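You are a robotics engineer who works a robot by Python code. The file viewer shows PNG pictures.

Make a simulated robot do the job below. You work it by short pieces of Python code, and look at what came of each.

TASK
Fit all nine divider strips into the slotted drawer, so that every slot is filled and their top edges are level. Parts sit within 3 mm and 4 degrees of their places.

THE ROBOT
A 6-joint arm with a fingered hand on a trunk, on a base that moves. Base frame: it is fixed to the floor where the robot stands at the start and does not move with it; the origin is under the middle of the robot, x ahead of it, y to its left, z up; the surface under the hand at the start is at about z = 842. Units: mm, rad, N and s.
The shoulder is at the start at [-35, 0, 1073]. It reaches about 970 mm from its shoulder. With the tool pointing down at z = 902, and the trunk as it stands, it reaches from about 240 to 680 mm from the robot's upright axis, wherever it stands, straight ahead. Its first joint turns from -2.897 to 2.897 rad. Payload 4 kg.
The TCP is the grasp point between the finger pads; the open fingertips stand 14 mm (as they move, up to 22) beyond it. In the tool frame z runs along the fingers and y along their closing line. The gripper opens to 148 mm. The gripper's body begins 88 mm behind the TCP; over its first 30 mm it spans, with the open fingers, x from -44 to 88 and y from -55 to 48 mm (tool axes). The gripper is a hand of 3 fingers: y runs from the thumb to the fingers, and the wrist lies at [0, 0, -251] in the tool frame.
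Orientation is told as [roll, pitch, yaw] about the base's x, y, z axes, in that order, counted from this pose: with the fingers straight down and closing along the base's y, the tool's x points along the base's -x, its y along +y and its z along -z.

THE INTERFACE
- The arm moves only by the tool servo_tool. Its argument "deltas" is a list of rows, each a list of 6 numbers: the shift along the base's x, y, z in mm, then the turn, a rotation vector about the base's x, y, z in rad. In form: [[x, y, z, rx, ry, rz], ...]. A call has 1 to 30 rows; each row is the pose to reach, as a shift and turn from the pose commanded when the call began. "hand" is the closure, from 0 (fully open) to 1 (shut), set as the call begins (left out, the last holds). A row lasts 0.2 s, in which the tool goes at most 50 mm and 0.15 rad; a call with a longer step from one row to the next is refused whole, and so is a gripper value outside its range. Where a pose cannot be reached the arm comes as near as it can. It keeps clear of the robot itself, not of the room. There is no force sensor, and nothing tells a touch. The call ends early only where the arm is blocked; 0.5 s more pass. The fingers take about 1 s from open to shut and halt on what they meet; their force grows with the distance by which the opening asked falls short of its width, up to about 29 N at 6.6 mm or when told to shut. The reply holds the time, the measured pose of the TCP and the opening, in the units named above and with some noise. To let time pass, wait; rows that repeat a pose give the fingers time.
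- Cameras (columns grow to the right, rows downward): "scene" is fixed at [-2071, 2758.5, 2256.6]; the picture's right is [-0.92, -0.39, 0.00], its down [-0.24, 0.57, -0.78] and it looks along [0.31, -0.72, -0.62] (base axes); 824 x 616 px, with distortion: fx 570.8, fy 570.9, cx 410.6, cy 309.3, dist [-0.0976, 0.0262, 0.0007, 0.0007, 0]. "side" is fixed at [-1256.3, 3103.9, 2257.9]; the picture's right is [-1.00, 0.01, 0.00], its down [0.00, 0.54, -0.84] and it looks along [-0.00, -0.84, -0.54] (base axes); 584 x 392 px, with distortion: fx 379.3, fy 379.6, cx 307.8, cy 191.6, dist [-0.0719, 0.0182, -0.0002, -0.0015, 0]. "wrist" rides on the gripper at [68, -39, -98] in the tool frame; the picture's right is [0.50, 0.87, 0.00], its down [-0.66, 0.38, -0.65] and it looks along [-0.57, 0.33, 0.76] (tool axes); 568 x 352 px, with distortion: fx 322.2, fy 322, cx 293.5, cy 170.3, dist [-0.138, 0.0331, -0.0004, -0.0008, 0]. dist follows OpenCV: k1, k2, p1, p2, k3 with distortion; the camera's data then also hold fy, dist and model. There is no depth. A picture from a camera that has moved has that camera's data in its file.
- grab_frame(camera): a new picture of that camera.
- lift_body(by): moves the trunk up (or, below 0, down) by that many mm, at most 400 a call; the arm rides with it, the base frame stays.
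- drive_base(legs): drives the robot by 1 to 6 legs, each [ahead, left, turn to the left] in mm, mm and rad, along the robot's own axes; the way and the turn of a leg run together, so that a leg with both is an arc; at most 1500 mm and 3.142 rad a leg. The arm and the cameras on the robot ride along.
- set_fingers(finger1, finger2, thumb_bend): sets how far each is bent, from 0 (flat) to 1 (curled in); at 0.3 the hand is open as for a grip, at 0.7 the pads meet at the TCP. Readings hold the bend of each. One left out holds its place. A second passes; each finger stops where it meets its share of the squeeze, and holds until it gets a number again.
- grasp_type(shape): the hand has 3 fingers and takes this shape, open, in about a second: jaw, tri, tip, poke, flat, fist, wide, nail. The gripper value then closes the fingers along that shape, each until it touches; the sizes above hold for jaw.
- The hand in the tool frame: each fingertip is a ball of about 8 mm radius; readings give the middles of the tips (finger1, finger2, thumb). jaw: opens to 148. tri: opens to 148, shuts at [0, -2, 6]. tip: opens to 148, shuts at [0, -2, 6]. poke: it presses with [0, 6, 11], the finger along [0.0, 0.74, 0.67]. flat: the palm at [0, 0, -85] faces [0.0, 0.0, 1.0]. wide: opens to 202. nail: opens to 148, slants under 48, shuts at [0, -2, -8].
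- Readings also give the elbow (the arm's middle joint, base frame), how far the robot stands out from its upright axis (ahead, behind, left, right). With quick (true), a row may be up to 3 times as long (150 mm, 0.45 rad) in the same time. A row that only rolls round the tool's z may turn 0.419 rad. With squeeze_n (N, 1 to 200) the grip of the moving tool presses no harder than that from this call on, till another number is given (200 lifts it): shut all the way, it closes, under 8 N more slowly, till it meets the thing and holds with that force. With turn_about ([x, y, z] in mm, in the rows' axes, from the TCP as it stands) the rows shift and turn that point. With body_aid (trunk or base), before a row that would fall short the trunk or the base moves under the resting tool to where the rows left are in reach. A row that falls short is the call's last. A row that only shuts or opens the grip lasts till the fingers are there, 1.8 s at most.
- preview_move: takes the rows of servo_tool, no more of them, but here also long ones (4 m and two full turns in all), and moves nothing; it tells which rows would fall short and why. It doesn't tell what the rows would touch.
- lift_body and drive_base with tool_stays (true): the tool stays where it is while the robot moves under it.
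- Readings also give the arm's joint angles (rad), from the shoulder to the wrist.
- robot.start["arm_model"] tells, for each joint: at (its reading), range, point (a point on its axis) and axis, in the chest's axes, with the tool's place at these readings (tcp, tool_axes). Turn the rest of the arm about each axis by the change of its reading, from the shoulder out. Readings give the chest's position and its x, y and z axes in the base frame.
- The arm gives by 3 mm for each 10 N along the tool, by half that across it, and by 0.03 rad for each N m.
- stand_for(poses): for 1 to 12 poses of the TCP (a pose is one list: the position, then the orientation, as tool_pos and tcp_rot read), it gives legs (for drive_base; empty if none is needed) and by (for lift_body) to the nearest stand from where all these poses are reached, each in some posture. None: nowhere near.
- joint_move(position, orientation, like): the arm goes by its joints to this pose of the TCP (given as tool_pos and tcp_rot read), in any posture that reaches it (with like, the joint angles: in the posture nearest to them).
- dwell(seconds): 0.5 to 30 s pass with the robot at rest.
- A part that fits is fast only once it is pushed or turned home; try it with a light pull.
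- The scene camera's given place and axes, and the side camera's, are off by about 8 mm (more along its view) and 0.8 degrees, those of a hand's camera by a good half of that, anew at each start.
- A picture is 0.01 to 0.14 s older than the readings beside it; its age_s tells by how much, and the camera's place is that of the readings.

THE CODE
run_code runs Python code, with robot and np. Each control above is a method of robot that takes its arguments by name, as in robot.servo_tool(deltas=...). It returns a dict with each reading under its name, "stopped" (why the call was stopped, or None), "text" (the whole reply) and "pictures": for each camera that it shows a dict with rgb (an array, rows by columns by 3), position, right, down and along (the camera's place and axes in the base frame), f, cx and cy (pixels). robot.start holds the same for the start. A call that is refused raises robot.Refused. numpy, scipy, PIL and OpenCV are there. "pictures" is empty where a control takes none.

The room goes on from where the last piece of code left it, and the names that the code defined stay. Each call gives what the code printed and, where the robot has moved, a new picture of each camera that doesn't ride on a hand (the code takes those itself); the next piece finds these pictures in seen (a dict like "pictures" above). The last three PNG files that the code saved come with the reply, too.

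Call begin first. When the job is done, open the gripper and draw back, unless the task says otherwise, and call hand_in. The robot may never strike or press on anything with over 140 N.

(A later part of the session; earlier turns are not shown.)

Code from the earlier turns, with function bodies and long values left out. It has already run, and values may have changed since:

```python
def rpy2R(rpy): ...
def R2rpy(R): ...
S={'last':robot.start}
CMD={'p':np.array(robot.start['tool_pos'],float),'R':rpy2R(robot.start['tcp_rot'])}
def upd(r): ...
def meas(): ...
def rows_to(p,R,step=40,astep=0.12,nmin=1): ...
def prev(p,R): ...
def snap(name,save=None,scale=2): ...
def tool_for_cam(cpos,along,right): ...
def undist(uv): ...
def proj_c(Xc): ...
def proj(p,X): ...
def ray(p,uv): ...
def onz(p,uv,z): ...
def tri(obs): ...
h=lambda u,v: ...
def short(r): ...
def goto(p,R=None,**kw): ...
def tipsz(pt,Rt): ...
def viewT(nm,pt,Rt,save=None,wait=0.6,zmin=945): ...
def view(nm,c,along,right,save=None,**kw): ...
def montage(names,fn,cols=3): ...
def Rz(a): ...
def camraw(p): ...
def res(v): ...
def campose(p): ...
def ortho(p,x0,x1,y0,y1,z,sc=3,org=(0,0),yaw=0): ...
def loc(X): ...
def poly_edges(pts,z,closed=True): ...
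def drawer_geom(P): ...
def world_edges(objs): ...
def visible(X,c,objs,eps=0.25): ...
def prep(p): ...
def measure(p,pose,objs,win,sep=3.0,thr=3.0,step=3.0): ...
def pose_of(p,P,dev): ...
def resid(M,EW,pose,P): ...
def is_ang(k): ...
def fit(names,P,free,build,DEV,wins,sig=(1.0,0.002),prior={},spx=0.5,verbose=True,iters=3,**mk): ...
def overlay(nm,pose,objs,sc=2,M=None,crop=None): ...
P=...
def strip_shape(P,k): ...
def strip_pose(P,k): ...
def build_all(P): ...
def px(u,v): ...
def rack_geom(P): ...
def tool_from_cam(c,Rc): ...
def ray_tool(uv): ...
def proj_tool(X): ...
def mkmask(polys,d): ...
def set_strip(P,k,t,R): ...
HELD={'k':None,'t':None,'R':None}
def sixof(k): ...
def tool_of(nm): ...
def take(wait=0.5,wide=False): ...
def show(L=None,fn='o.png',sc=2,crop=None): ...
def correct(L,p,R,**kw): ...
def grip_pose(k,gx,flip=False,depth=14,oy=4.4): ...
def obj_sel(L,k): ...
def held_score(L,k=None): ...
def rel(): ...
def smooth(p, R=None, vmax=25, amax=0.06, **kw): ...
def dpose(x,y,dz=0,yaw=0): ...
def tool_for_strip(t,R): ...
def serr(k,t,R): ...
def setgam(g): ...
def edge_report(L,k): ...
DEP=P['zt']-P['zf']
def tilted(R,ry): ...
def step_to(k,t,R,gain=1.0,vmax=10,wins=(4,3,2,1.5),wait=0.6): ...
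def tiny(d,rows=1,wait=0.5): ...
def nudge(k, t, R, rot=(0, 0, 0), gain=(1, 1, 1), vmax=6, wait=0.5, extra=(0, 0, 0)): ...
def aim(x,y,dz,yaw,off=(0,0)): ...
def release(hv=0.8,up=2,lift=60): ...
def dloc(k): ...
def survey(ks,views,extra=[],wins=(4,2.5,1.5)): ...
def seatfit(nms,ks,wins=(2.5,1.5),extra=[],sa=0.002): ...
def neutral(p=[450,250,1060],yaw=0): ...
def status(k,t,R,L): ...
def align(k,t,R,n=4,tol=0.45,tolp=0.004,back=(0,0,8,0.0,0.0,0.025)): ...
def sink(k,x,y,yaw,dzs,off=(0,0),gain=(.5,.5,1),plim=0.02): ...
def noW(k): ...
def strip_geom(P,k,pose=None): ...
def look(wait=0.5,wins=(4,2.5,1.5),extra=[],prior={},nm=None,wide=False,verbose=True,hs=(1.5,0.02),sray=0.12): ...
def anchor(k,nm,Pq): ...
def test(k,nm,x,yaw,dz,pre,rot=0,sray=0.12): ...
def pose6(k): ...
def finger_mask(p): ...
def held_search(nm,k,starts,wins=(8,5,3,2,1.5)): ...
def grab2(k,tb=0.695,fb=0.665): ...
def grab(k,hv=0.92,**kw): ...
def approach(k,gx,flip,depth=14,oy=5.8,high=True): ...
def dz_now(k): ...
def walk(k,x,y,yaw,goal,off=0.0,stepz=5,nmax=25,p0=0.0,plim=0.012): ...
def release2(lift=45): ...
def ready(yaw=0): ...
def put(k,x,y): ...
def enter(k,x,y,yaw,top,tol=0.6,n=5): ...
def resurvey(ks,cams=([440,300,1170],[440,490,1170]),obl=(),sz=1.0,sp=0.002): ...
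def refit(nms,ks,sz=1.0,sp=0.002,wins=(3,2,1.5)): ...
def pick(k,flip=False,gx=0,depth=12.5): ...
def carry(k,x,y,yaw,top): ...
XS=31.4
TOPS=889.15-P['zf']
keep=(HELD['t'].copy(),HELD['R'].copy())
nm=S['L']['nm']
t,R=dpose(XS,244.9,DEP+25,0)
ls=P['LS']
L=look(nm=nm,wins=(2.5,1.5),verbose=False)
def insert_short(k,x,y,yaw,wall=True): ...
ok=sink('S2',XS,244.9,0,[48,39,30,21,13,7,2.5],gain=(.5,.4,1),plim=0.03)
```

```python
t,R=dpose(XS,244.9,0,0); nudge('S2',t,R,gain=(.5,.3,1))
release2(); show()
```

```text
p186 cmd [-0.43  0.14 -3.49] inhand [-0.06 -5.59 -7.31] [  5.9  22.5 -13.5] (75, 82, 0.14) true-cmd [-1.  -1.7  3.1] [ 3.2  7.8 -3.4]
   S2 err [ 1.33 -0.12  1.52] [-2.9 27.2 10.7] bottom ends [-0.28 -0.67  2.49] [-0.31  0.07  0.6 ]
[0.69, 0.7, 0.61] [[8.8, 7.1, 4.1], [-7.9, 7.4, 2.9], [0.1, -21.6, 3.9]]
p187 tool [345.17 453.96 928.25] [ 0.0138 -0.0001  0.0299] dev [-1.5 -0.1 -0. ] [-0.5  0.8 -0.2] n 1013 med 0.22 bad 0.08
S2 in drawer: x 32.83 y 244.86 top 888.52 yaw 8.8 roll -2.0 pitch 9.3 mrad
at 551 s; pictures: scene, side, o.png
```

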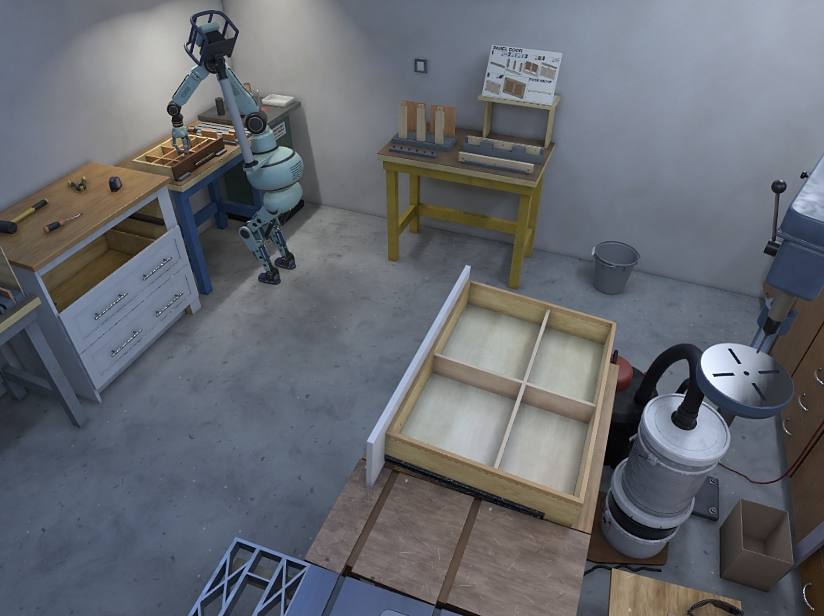

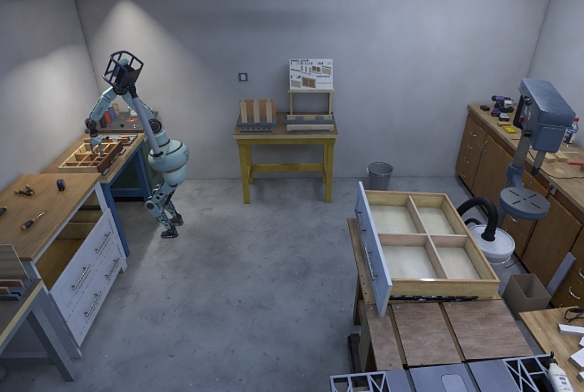

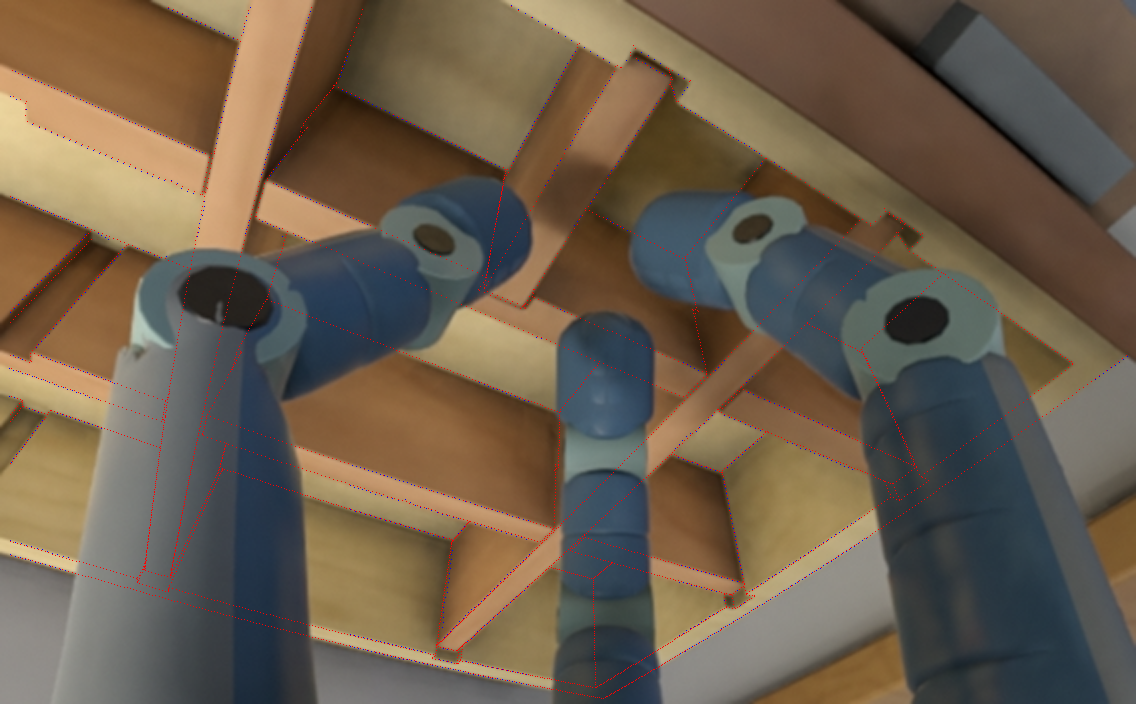

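```python
put('S2',32.2,244.86)
def nextup():
    smooth([CMD['p'][0],CMD['p'][1],995],vmax=35); upd(robot.servo_tool(deltas=[[0]*6]*4,hand=0.8))
nextup()
pick('S4')
carry('S4',XS,90.1,0,DEP)
```

```text
p188 tool [319.57  36.61 913.18] [ 0.0004 -0.0008  0.0319] dev [-0.6 -0.9 -1.3] [-0.8  2.1  3.1] n 434 med 0.22 bad 0.07
err [-0.48 -1.17  0.44]
p189 tool [320.6   38.06 904.98] [-0.0003 -0.0013  0.0317] dev [ 0.2  0.1 -0.4] [1.9 1.5 3.4] n 410 med 0.22 bad 0.09
err [0.55 0.29 0.25]
p190 tool [319.55  37.91 880.46] [ 0.0028 -0.0042  0.0294] dev [ 2.   1.  -0.5] [ 2.7 -0.4  0.1] n 266 med 0.16 bad 0.07
err [-0.5   0.13 -0.28]
w 16.4 [0.71, 0.71, 0.65] [[5.0, 6.2, 2.6], [-5.9, 5.3, 1.6], [0.0, -16.0, 5.2]]
p191 tool [319.04  37.04 881.21] [-0.0005 -0.0034  0.0318] dev [1.5 0.2 0.2] [0.1 0.4 2.3] n 362 med 0.15 bad 0.07
   in hand [-0.69 -5.42 -7.6 ] chg [ 1.47 -0.11 -1.37] [-15.2 -10.6   0.5] Th 11.48 sd [0.08 0.14 0.18 1.42 3.44 1.63]
[319.87, 31.65, 888.81, 0.031, 0.0087, -0.0101] (114, 140, 0.18) [-1.2 -1.7  1.1]
p192 tool [319.79  37.13 887.46] [ 0.0001 -0.003   0.0324] dev [ 0.7 -0.1  0.5] [0.3 2.  1.9] n 420 med 0.13 bad 0.05
   in hand [-0.52 -6.39 -7.36] chg [ 0.17 -0.97  0.24] [-10.3  -6.8   0.2] Th 11.42 sd [0.07 0.12 0.16 1.22 2.98 1.03]
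[320.49, 30.77, 894.82, 0.0313, 0.0195, -0.0165] (141, 158, 0.11) [[5.7, 5.2, 2.9], [-7.6, 4.8, 2.8], [-0.3, -16.6, 6.1]]
p193 tool [319.17  37.03 908.13] [-0.0006 -0.0014  0.0328] dev [ 0.8 -1.   0.1] [-1.2  2.1  2.5] n 538 med 0.17 bad 0.05
   in hand [-0.52 -6.27 -7.48] chg [-0.    0.11 -0.12] [14.1  4.5  5.5] Th 11.42 sd [0.07 0.11 0.17 1.17 2.22 1.1 ]
[319.89, 30.78, 915.61, 0.0263, 0.0047, -0.0105] (153, 173, 0.14) [[5.7, 5.2, 2.9], [-7.6, 4.8, 2.8], [-0.3, -16.6, 6.1]]
[348.38961771 298.00245432 972.53882019] [-0.00527792  0.00905408  0.03447777] every row is in reach
fingerti
p194 tool [346.76 296.45 973.52] [-0.0012  0.0087  0.0296] dev [-1.2 -0.6  0.9] [ 0.2 -1.   0.7] n 1244 med 0.13 bad 0.04
   in hand [-0.74 -6.31 -7.4 ] chg [-0.21 -0.04  0.08] [-6.8  7.7 -0. ] Th 11.40 sd [0.07 0.1  0.19 1.49 1.53 1.29]
(140, 149, 0.1)
   S4 err [-1.49 -1.58  0.88] [10.9  7.4 -5. ] bottom ends [-1.93 -0.76  1.14] [-1.93 -1.1   0.63]
at 573 s; pictures: scene, side, o1.png, o.png
```

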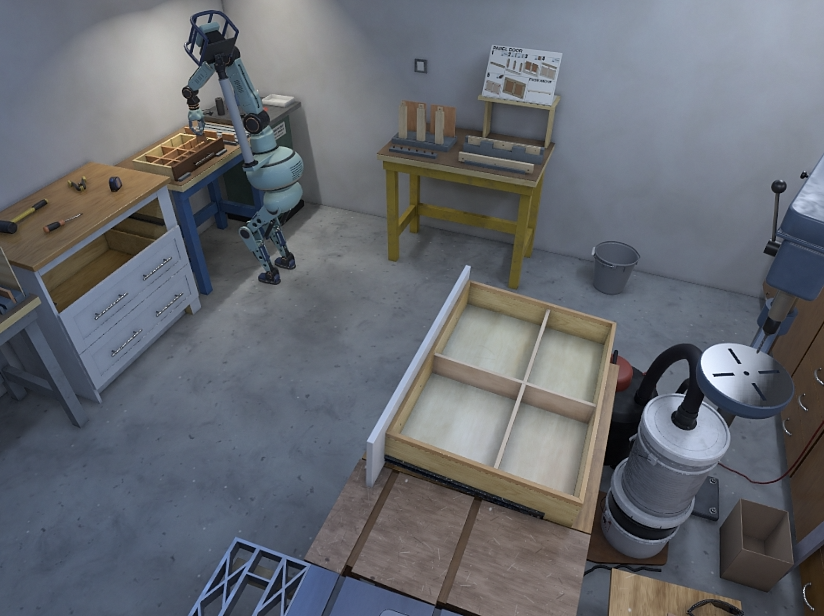

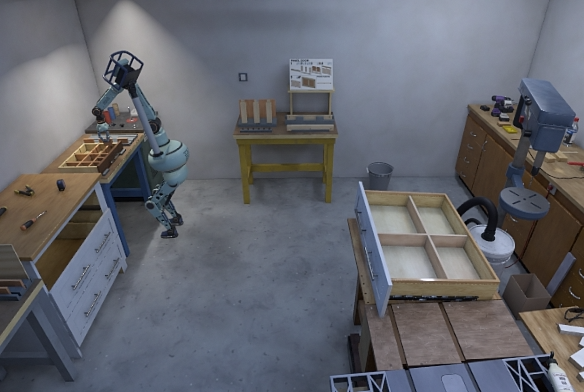

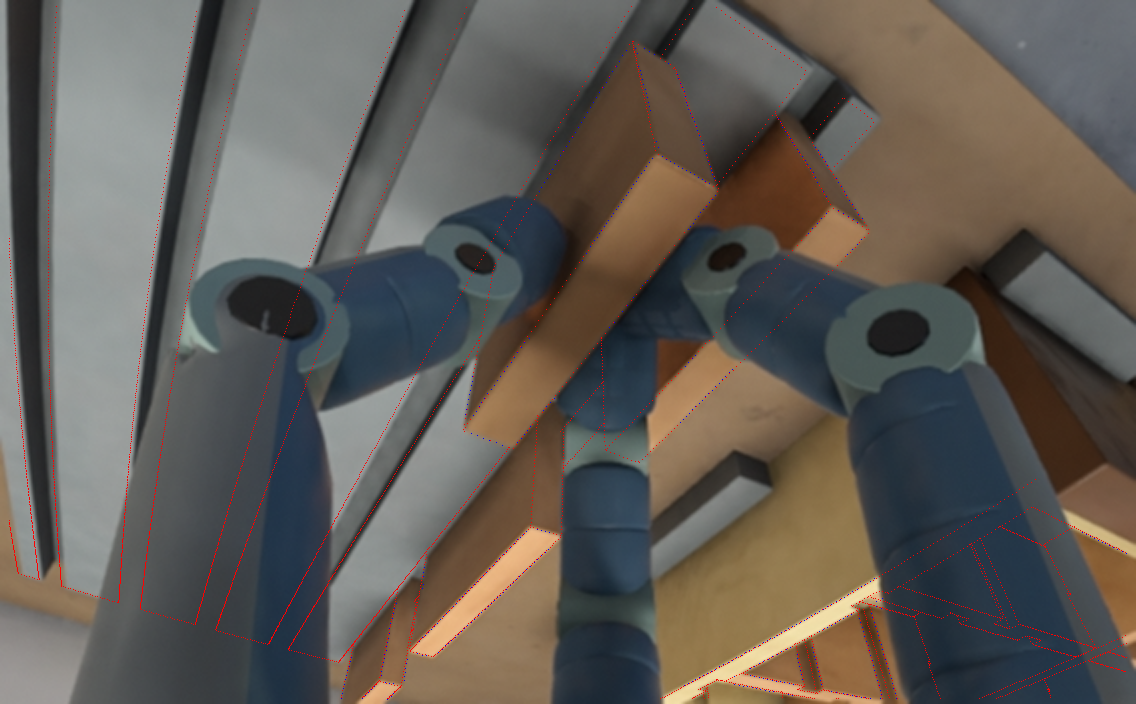

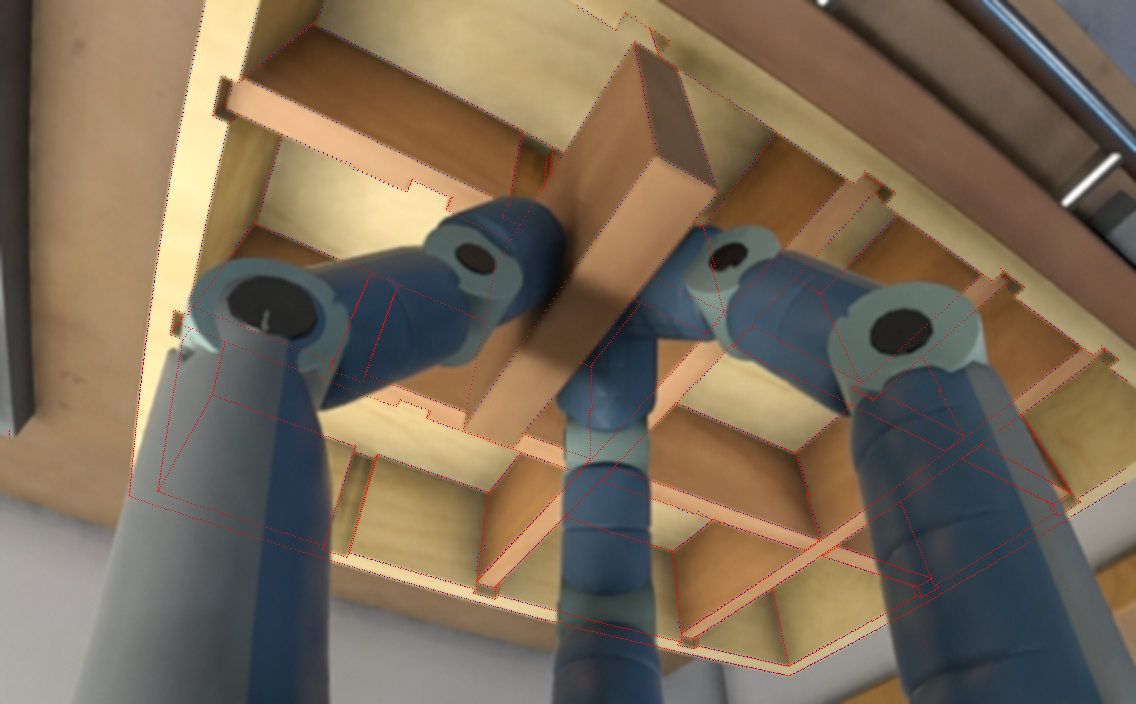

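```python
e,rv=insert_short('S4',XS,90.1,0)
if e[2]<1.5 and abs(rv[1])<0.02:
    ok=sink('S4',XS,90.1,0,[48,39,30,21,13,7,2],gain=(.35,.4,1),plim=0.035); print(ok,dz_now('S4'))
```

```text
p195 inhand [-0.72 -6.36 -7.47] [-0.   0.  -0.4] (151, 162, 0.12) true-cmd [-1.5 -1.5  1. ] [-1.6  1.3 -0.4]
   S4 err [0.12 0.05 0.13] [-5.6  1.7  4.9] bottom ends [ 0.01 -0.45  0.19] [ 0.01 -0.12  0.07]
p196 cmd [-0.01  0.2  -5.13] inhand [-0.72 -6.37 -7.48] [ 0.1  0.1 -0.1] (153, 161, 0.12) true-cmd [-1.4 -1.6  0.4] [-1.7  1.4 -0.4]
   S4 err [ 0.23  0.09 -0.63] [-5.8  1.8  4.6] bottom ends [ 0.12 -0.41 -0.57] [ 0.12 -0.1  -0.7 ]
p197 cmd [-0.07  0.15 -1.25] inhand [-0.72 -6.37 -7.48] [ 0.1  0.1 -0.2] (148, 160, 0.11) true-cmd [-1.3 -1.8  0.5] [-1.6  1.5 -0.4]
   S4 err [0.27 0.1  0.48] [-5.7  2.   4.7] bottom ends [ 0.15 -0.41  0.55] [ 0.15 -0.08  0.41]
p198 cmd [-0.07  0.12 -5.78] inhand [-0.73 -6.31 -7.45] [ 3.8 -1.8 -4.1] (147, 156, 0.13) true-cmd [-1.6 -1.   0.8] [-2.2  1.4 -0.2]
   S4 err [-0.05  1.12  0.24] [-10.1   0.1   8.9] bottom ends [-0.05  0.22  0.24] [-0.05  0.83  0.23]
p199 cmd [ 0.03 -0.31 -1.94] inhand [-0.74 -6.38 -7.39] [ 2.5  0.5 -0.3] (147, 157, 0.13) true-cmd [-1.2 -1.6  0.5] [-1.6  1.6 -0.4]
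   S4 err [ 0.34  0.05 -0.34] [-8.2  2.5  4.8] bottom ends [ 0.19 -0.61 -0.26] [ 0.19 -0.27 -0.43]
p200 cmd [-0.1   0.22 -4.16] inhand [-0.74 -6.41 -7.39] [0.1 1.5 2.2] (144, 152, 0.15) true-cmd [-2.1 -2.1 -0.3] [-1.7  1.8 -0.6]
   S4 err [-0.62 -0.16 -0.81] [-5.8  3.7  2.1] bottom ends [-0.84 -0.58 -0.68] [-0.84 -0.43 -0.94]
p201 cmd [ 0.29  0.2  -7.4 ] inhand [-0.71 -6.33 -7.41] [5.1 0.1 0.9] (139, 149, 0.14) true-cmd [-2.7 -1.4  0.2] [-2.3  1.8 -0.4]
   S4 err [-0.98  0.78  0.56] [-11.4   2.3   3.5] bottom ends [-1.11 -0.02  0.64] [-1.11  0.22  0.48]
p202 cmd [ 0.39 -0.04 -9.56] inhand [-0.75 -6.35 -7.42] [ 1.9  0.5 -0.2] (135, 144, 0.15) true-cmd [-1.  -1.6 -0.2] [-2.2  1.9 -0.3]
   S4 err [ 1.14  0.48 -0.42] [-8.2  2.9  4.7] bottom ends [ 0.96 -0.17 -0.32] [ 0.96  0.16 -0.52]
p203 cmd [-0.34  0.   -8.58] inhand [-0.75 -6.38 -7.44] [ 4.1 -1.2 -1.4] (126, 137, 0.15) true-cmd [-0.7 -1.5  0.6] [-2.2  1.6  0.1]
   S4 err [1.06 0.56 0.81] [-10.3   0.8   6.4] bottom ends [ 1.02 -0.27  0.84] [1.02 0.17 0.78]
p204 cmd [-0.36  0.02 -9.81] inhand [-0.76 -6.43 -7.52] [ 2.7 -4.7 -1.5] (118, 124, 0.12) true-cmd [-0.6 -1.6  0.2] [-2.   2.   0.3]
   S4 err [ 0.86  0.38 -0.37] [-8.7 -2.3  6.7] bottom ends [ 1.   -0.37 -0.44] [ 1.    0.1  -0.29]
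p205 cmd [-0.35  0.05 -7.64] inhand [-0.86 -6.52 -7.57] [ 1.5  2.4 -2.8] (104, 114, 0.12) true-cmd [-1.4 -1.8  0.3] [-1.7  1.9  0.4]
   S4 err [-0.23  0.22  0.17] [-7.2  4.8  8. ] bottom ends [-0.52 -0.49  0.34] [-0.52  0.07  0.01]
p206 cmd [ 0.18  0.08 -6.18] inhand [-1.   -6.53 -7.56] [ 0.9 12.8 -3.8] (92, 100, 0.08) true-cmd [-1.1 -1.9  0.4] [-1.2  2.7  0. ]
   S4 err [0.39 0.14 0.08] [-6.2 15.9  8.5] bottom ends [-0.55 -0.53  0.64] [-0.56  0.06 -0.47]
p207 cmd [ 0.19  0.1  -5.09] inhand [-1.16 -6.97 -7.57] [-2.3 21.7 -9.5] (91, 98, 0.09) true-cmd [-0.7 -1.6  2.2] [ 1.1  6.5 -1.5]
   S4 err [1.24 0.1  1.79] [-0.6 28.7 12.6] bottom ends [-0.45 -0.38  2.81] [-0.48  0.49  0.82]
True 3.811361672251678
at 591 s; pictures: scene, side
```

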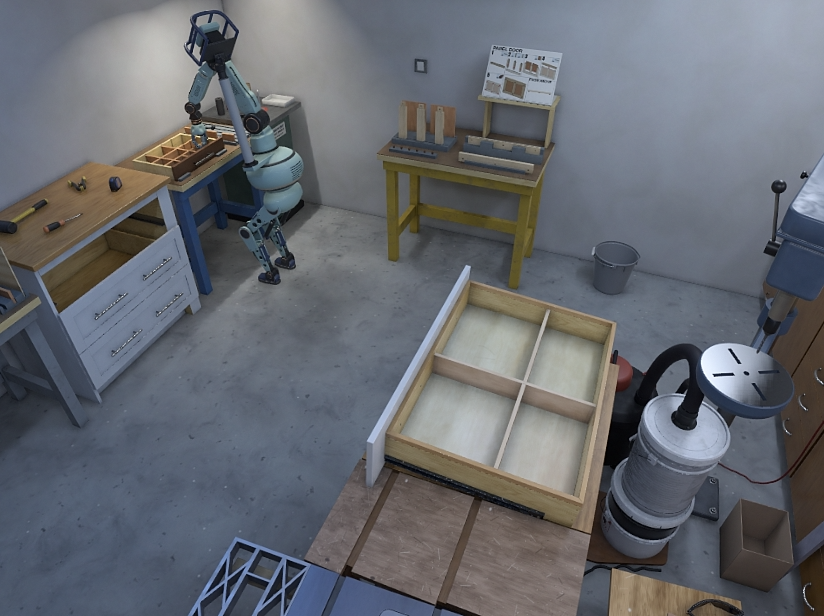

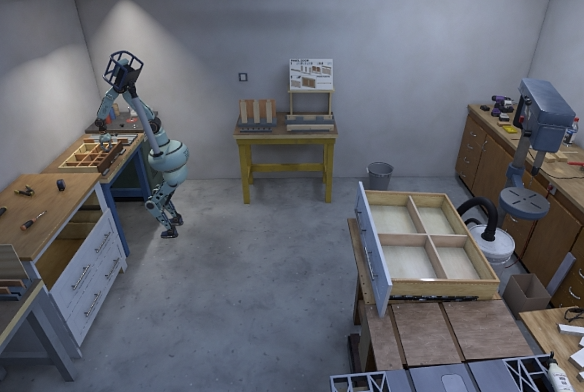

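```python
smooth(CMD['p']+[0,0,2.5])
release2(); show(fn='o2.png')
put('S4',31.6,90.2)
nextup()
pick('Ta')
XT=115.45
carry('Ta',XT,119.9,0,TOPS)
```

```text
[0.67, 0.71, 0.62] [[12.0, 6.1, 6.3], [-8.4, 2.8, 3.6], [-0.3, -23.2, 6.2]]
p208 tool [348.96 301.42 932.19] [-0.0183  0.0028  0.0392] dev [-0.5  0.5  0.4] [ 0.4 -2.3 -0.2] n 1039 med 0.19 bad 0.03
S4 in drawer: x 32.63 y 90.65 top 888.84 yaw 13.3 roll -2.1 pitch -4.8 mrad
p209 tool [328.5   83.24 914.16] [0.0002 0.0029 0.0329] dev [-0.   0.3  0.2] [-1.6  2.2  2.7] n 449 med 0.21 bad 0.11
err [-0.2  -0.78  1.45]
p210 tool [328.37  83.27 904.13] [0.0004 0.0027 0.0328] dev [ 0.4 -0.4  1.3] [-2.2  1.8  1.6] n 426 med 0.23 bad 0.13
err [-0.34 -0.75 -0.59]
p211 tool [329.19  83.64 880.66] [0.0002 0.0024 0.0325] dev [1.2 0.1 1.3] [1.2 1.9 0.7] n 319 med 0.23 bad 0.15
err [ 0.48 -0.38 -0.05]
w 17.0 [0.71, 0.71, 0.65] [[5.7, 5.9, 1.4], [-5.9, 5.8, 1.7], [0.2, -14.9, 4.5]]
p212 tool [328.13  83.32 880.7 ] [-0.0028  0.0004  0.0328] dev [ 0.4 -0.5  1.7] [-0.8 -0.2  0.6] n 376 med 0.15 bad 0.07
   in hand [ 0.16 -4.95 -7.68] chg [ 0.65  0.69 -0.24] [-6.4  0.3  0.5] Th 11.51 sd [0.16 0.1  0.15 1.26 4.97 1.69]
[328.13, 78.39, 888.39, 0.0306, -0.0021, -0.0001] (138, 165, 0.19) [-1.  -1.9  1.1]
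p213 tool [327.83  83.62 887.44] [-0.0011 -0.0001  0.0327] dev [-2.1 -0.6  0.8] [-1.8  0.7  1.8] n 404 med 0.13 bad 0.04
   in hand [ 0.34 -5.51 -7.79] chg [ 0.18 -0.57 -0.11] [ 2.3  2.7 -0.4] Th 11.44 sd [0.15 0.1  0.14 1.14 3.46 1.1 ]
[327.67, 78.1, 895.24, 0.0308, -0.0028, 0.0022] (143, 158, 0.14) [[5.7, 5.9, 1.4], [-5.9, 5.8, 1.7], [-0.1, -15.9, 6.9]]
p214 tool [328.38  82.88 907.85] [-0.0013  0.0011  0.0319] dev [-0.2 -0.2  1.4] [-1.4 -1.1  2.2] n 507 med 0.11 bad 0.03
   in hand [ 0.32 -5.43 -7.52] chg [-0.02  0.09  0.27] [47.4  1.2  2. ] Th 11.67 sd [0.14 0.11 0.16 1.3  1.59 1.75]
[328.25, 77.46, 915.38, 0.028, -0.0504, 0.0044] (144, 163, 0.12) [[5.7, 6.7, 4.1], [-6.9, 6.4, 3.1], [-0.1, -15.9, 6.9]]
[432.53617586 329.73009187 966.60819777] [ 0.0491008  -0.00343927  0.03179611] every row is in reach
fingerti
p215 tool [431.72 328.62 967.75] [ 0.0503 -0.0066  0.0293] dev [-0.1 -0.7  0.3] [ 0.5 -2.7 -0.4] n 1325 med 0.16 bad 0.08
   in hand [ 0.12 -5.65 -7.49] chg [-0.2  -0.22  0.03] [-54.    4.6   1.1] Th 11.41 sd [0.06 0.09 0.11 1.08 1.4  1.56]
(171, 190, 0.16)
   Ta err [-0.68 -1.31  1.1 ] [55.1  1.6 -3.1] bottom ends [-0.77  2.11  1.26] [-0.77  1.84  1.11]
at 616 s; pictures: scene, side, o2.png, o1.png, o.png
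```

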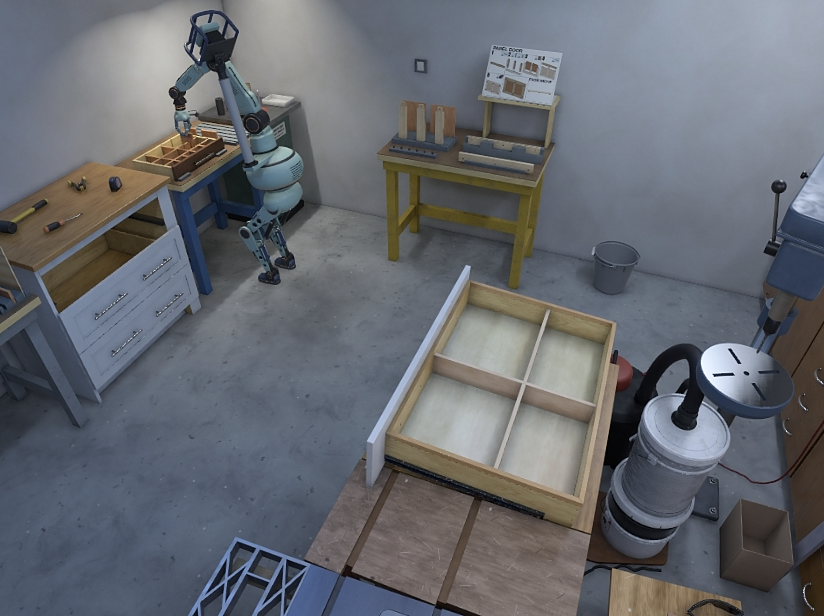

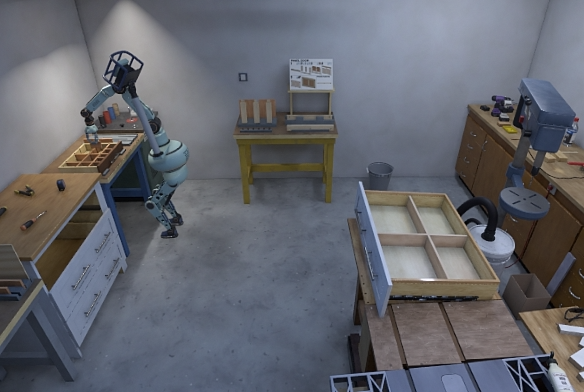

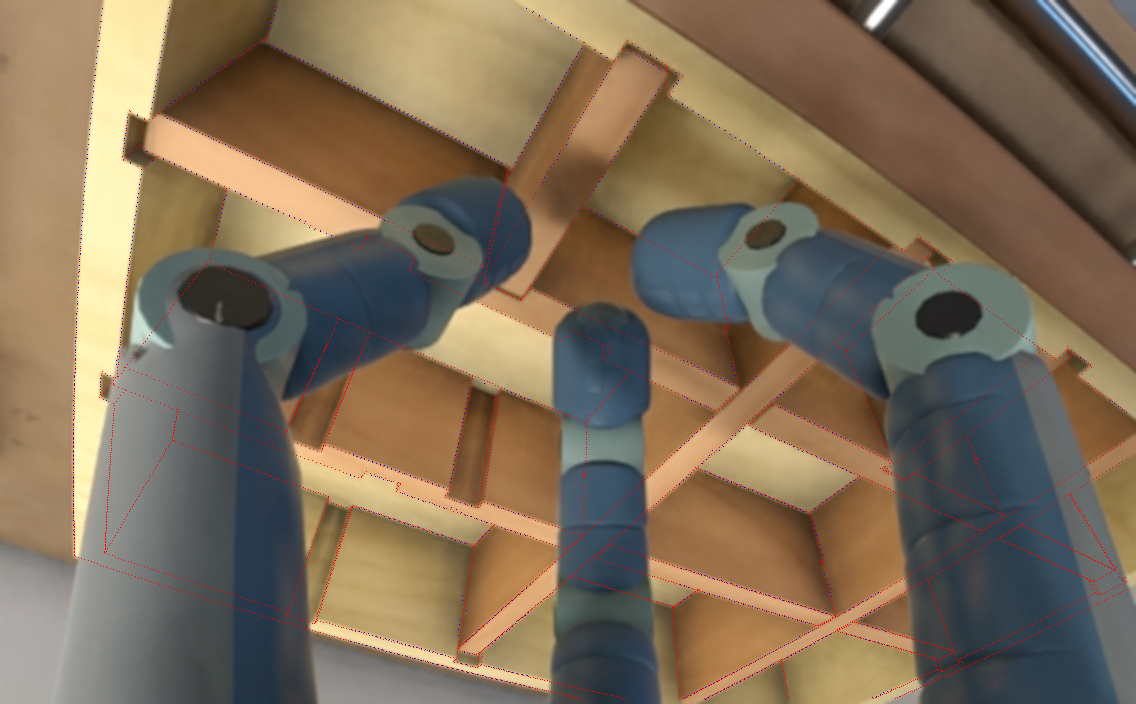

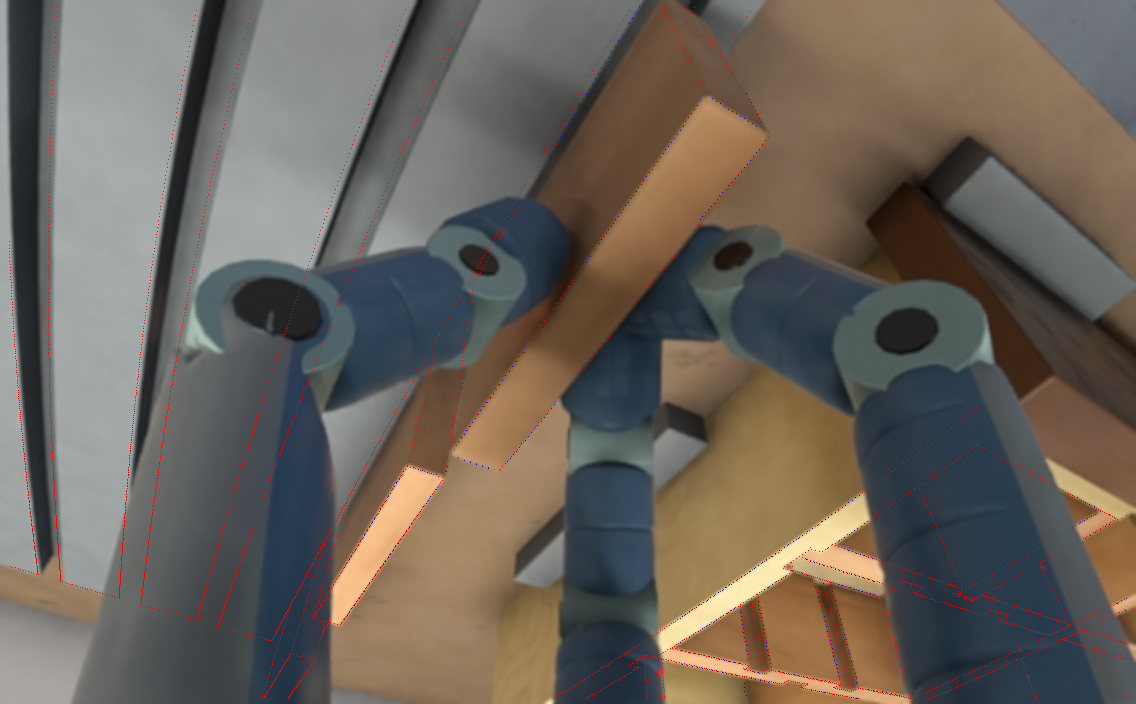

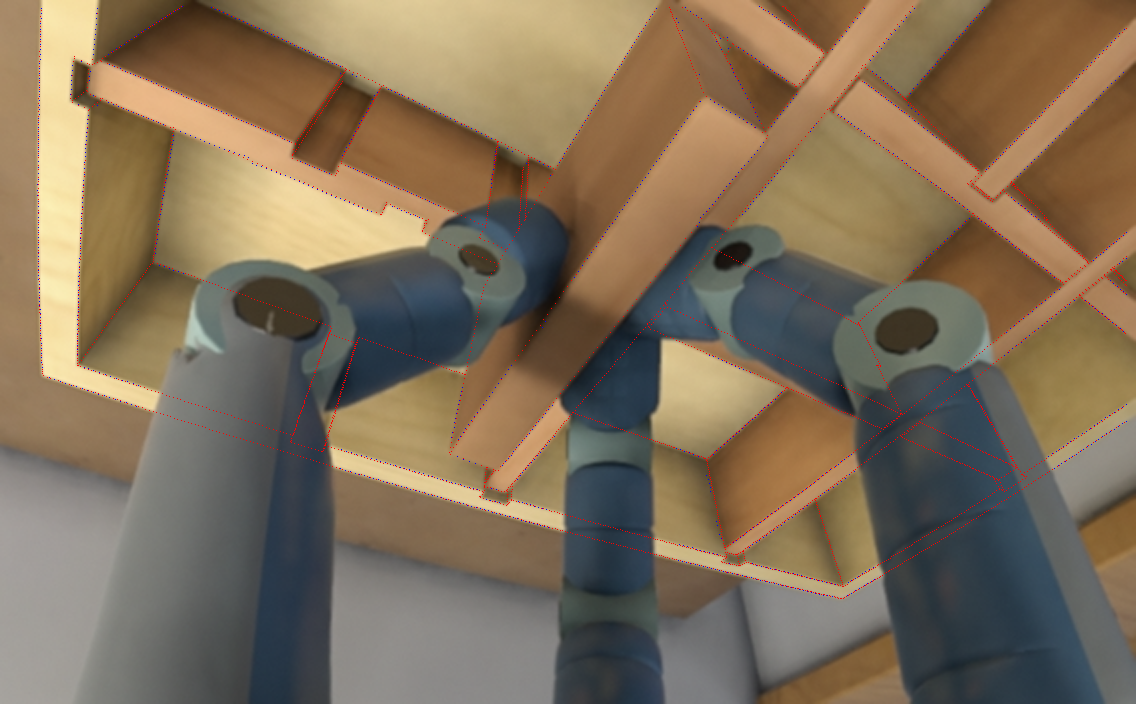

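```python
e,rv=insert_short('Ta',XT,119.9,0,wall=False)
if e[2]<1.5 and abs(rv[1])<0.02:
    ok=sink('Ta',XT,119.9,0,[48,39,30,21,13,7,2],gain=(.35,.4,1),plim=0.035); print(ok,dz_now('Ta'))
```

```text
p216 inhand [ 0.1  -5.68 -7.49] [-1.1 -1.1  2.8] (160, 191, 0.1) true-cmd [-1.  -1.1 -0.1] [ 2.2 -0.9  0.2]
   Ta err [-0.13 -0.03 -1.26] [ 2.2  1.2 -0.3] bottom ends [-0.2   0.12 -1.2 ] [-0.2   0.09 -1.31]
p217 cmd [ 0.16 -0.07 -3.74] inhand [ 0.09 -5.67 -7.44] [-1.1 -1.1  3.1] (164, 197, 0.11) true-cmd [-1.1 -1.1  0.3] [ 2.4 -0.9  0.4]
   Ta err [-0.04 -0.05  0.37] [ 2.3  1.2 -0.4] bottom ends [-0.11  0.11  0.42] [-0.11  0.07  0.31]
p218 cmd [ 0.07 -0.05 -2.05] inhand [ 0.07 -5.63 -7.37] [-0.9 -2.2  3.3] (168, 197, 0.09) true-cmd [-1.3 -1.7  0.6] [ 2.3 -1.1  0.3]
   Ta err [-0.23 -0.66  0.72] [ 2.1 -0.1 -0.7] bottom ends [-0.22 -0.51  0.72] [-0.22 -0.57  0.73]
p219 cmd [ 0.11  0.27 -6.02] inhand [ 0.04 -5.72 -7.4 ] [-5.4  0.1  6.9] (169, 190, 0.07) true-cmd [-1.4 -1.8  0.6] [ 2.5 -0.9  0. ]
   Ta err [-0.16 -0.59  0.02] [ 6.8  2.4 -4.5] bottom ends [-0.31  0.02  0.14] [-0.31 -0.39 -0.08]
p220 cmd [ 0.11  0.07 -8.24] inhand [ 0.06 -5.7  -7.44] [-3.2 -1.7  6.5] (167, 189, 0.09) true-cmd [-1.2 -1.7  0.3] [ 2.3 -1.   0.2]
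   Ta err [ 0.09 -0.45 -0.2 ] [ 4.3  0.6 -4. ] bottom ends [ 0.05 -0.01 -0.17] [ 0.05 -0.37 -0.22]
p221 cmd [-0.02  0.08 -8.81] inhand [ 0.04 -5.67 -7.41] [-2.7 -1.8  6.1] (165, 181, 0.08) true-cmd [-1.5 -1.8  0.4] [ 2.  -0.8  0.4]
   Ta err [-0.17 -0.39  0.07] [ 3.6  0.6 -3.4] bottom ends [-0.21 -0.01  0.1 ] [-0.21 -0.32  0.04]
p222 cmd [ 0.07  0.07 -9.07] inhand [ 0.03 -5.66 -7.32] [-2.2 -0.9  4.6] (128, 136, 0.07) true-cmd [-1.4 -1.7  0.3] [ 1.6 -1.4  0.1]
   Ta err [ 0.04 -0.26 -0.22] [ 2.6  1.  -2.2] bottom ends [-0.01 -0.01 -0.18] [-0.01 -0.21 -0.26]
p223 cmd [ 0.01  0.04 -8.78] inhand [ 0.02 -5.6  -7.4 ] [-2.  -4.5  5.4] (154, 163, 0.1) true-cmd [-1.2 -1.7 -0.4] [ 1.6 -1.5 -0. ]
   Ta err [ 0.25 -0.15 -0.62] [ 2.5 -2.7 -3.1] bottom ends [ 0.41  0.13 -0.74] [ 0.41 -0.15 -0.49]
p224 cmd [-0.14  0.   -7.39] inhand [ 0.01 -5.66 -7.41] [-2.5 -3.7  7.5] (141, 147, 0.09) true-cmd [-1.4 -1.9 -0.3] [ 1.2 -1.2  0. ]
   Ta err [-0.14 -0.34  0.05] [ 2.6 -1.7 -5.2] bottom ends [-0.04  0.05 -0.02] [-0.04 -0.42  0.13]
p225 cmd [ 0.01  0.07 -6.05] inhand [ 0.09 -5.59 -7.18] [-2.2  7.1  2.9] (134, 141, 0.11) true-cmd [-1.5 -1.3 -0.6] [ 1.5 -1.2  0.1]
   Ta err [-0.31  0.33 -0.5 ] [ 2.5  9.1 -0.5] bottom ends [-0.85  0.49 -0.09] [-0.85  0.45 -0.9 ]
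p226 cmd [ 0.3  -0.19 -4.51] inhand [ 0.03 -5.58 -7.26] [-0.7  3.   3.6] (133, 136, 0.09) true-cmd [-1.6 -1.8 -0.1] [ 1.3 -1.  -0.3]
   Ta err [ 0.03 -0.26  0.55] [ 0.8  5.3 -1.6] bottom ends [-0.28 -0.14  0.78] [-0.28 -0.28  0.31]
True 2.5469527982664886
at 632 s; pictures: scene, side
```

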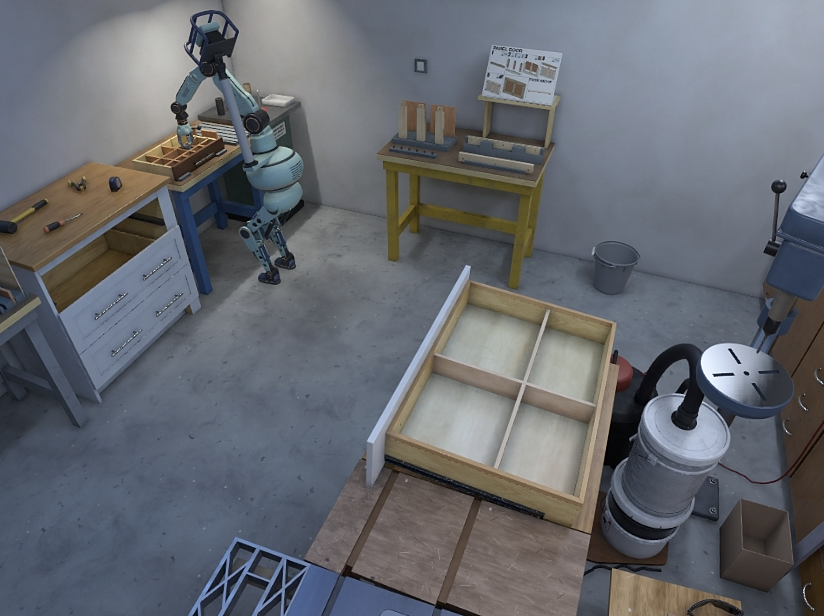

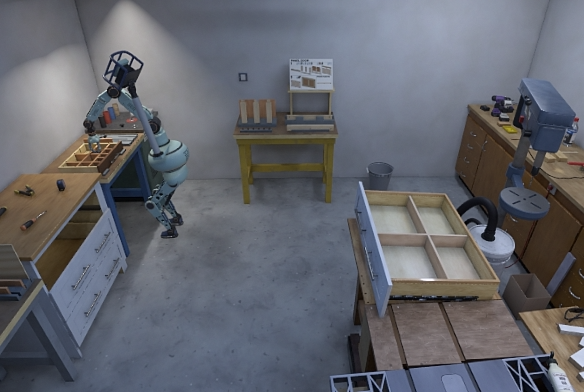

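```python
t,R=dpose(XT,119.9,-1,0); nudge('Ta',t,R,gain=(.3,.3,1))
release2(); show(fn='o2.png')
put('Ta',XT,119.9)
nextup()
pick('U')
XU=224.2
HELD['R']=HELD['R0'].copy()
carry('U',XU,90.2,0,DEP)
```

```text
p227 cmd [ 0.08  0.06 -3.55] inhand [ 0.   -5.6  -7.36] [ 0.1 -3.3  5. ] (133, 139, 0.08) true-cmd [-0.7 -1.5  0.4] [ 1.2 -1.4 -0.2]
   Ta err [1.01 0.02 0.68] [-0.  -1.5 -2.9] bottom ends [1.1  0.15 0.62] [ 1.1  -0.11  0.75]
[0.68, 0.67, 0.61] [[9.7, 6.4, 5.5], [-10.9, 6.6, 6.0], [0.1, -24.9, 5.6]]
p228 tool [432.33 332.72 928.76] [-0.0047 -0.0045  0.0345] dev [-1.2  0.5 -0.8] [ 0.7  0.  -0.5] n 1133 med 0.19 bad 0.06
Ta in drawer: x 116.51 y 119.08 top 888.32 yaw -1.6 roll -1.8 pitch -7.1 mrad
p229 tool [477.13  86.96 913.34] [ 0.0008 -0.0019  0.0281] dev [ 0.1 -0.8  0.7] [-3.   0.1  0.6] n 452 med 0.15 bad 0.07
err [-1.48 -1.23  0.68]
p230 tool [478.74  87.59 904.97] [-0.0004 -0.0024  0.0279] dev [-1.6 -1.1  0. ] [-1.7  0.1  0.7] n 457 med 0.15 bad 0.07
err [ 0.13 -0.59  0.31]
p231 tool [478.35  88.15 881.1 ] [ 0.0024 -0.002   0.0282] dev [-0.2  0.3 -0.1] [-0.5  0.3  2.7] n 343 med 0.29 bad 0.12
err [-0.25 -0.04  0.44]
w 15.1 [0.71, 0.71, 0.65] [[6.7, 6.4, 1.7], [-6.5, 5.8, 2.3], [0.4, -16.1, 6.0]]
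p232 tool [478.59  87.25 880.99] [ 0.0009 -0.0023  0.0296] dev [-0.6 -0.6  0. ] [-1.9  1.3  2.6] n 418 med 0.11 bad 0.04
   in hand [-0.32 -5.4  -6.6 ] chg [-1.    0.59 -0.22] [-15.5  -5.2   2.8] Th 11.58 sd [0.15 0.12 0.19 1.38 4.46 2.82]
[479.06, 81.85, 887.59, 0.0297, 0.0058, -0.0047] (168, 180, 0.1) [-1.4 -2.5  1.2]
p233 tool [478.82  87.26 888.44] [ 0.0006 -0.0018  0.0292] dev [ 1.5 -0.5  0.6] [-0.7 -0.3  2.7] n 466 med 0.10 bad 0.04
   in hand [-0.42 -5.85 -6.64] chg [-0.09 -0.45 -0.03] [-3.7  1.4  5. ] Th 11.53 sd [0.15 0.12 0.19 1.32 4.21 2.75]
[479.4, 81.42, 895.08, 0.0243, 0.0093, -0.0027] (172, 183, 0.1) [[6.3, 5.1, 3.3], [-6.5, 5.2, 3.4], [-0.5, -16.7, 6.3]]
p234 tool [478.78  87.82 908.21] [ 0.0015 -0.0011  0.0293] dev [ 0.4 -1.7  0.7] [-0.8  1.8  2. ] n 629 med 0.09 bad 0.01
   in hand [-0.41 -6.06 -6.59] chg [ 0.   -0.21  0.04] [-6.5 -2.1  4.2] Th 11.48 sd [0.16 0.12 0.19 1.26 1.77 2.76]
[479.36, 81.76, 914.79, 0.0201, 0.0168, -0.0041] (217, 237, 0.08) [[6.3, 5.1, 3.3], [-6.5, 5.2, 3.4], [-0.5, -16.7, 6.3]]
[541.36585891 303.40830753 973.51611456] [ 0.01054258 -0.00281875  0.02513214] every row is in reach
fingerti
p235 tool [540.32 301.14 973.69] [ 0.01   -0.0053  0.0268] dev [-0.7  0.3  0.1] [ 1.3 -0.1 -0.5] n 864 med 0.10 bad 0.06
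   in hand [-0.47 -6.32 -6.78] chg [-0.05 -0.25 -0.19] [-30.5   1.5  11.8] Th 11.45 sd [0.11 0.09 0.15 1.06 1.3  2.4 ]
(219, 236, 0.05)
   U err [-1.06 -2.49  0.36] [ 30.   -0.9 -10. ] bottom ends [-1.   -0.1   0.34] [-1.   -1.3   0.43]
at 659 s; pictures: scene, side, o2.png, o1.png, o.png
```

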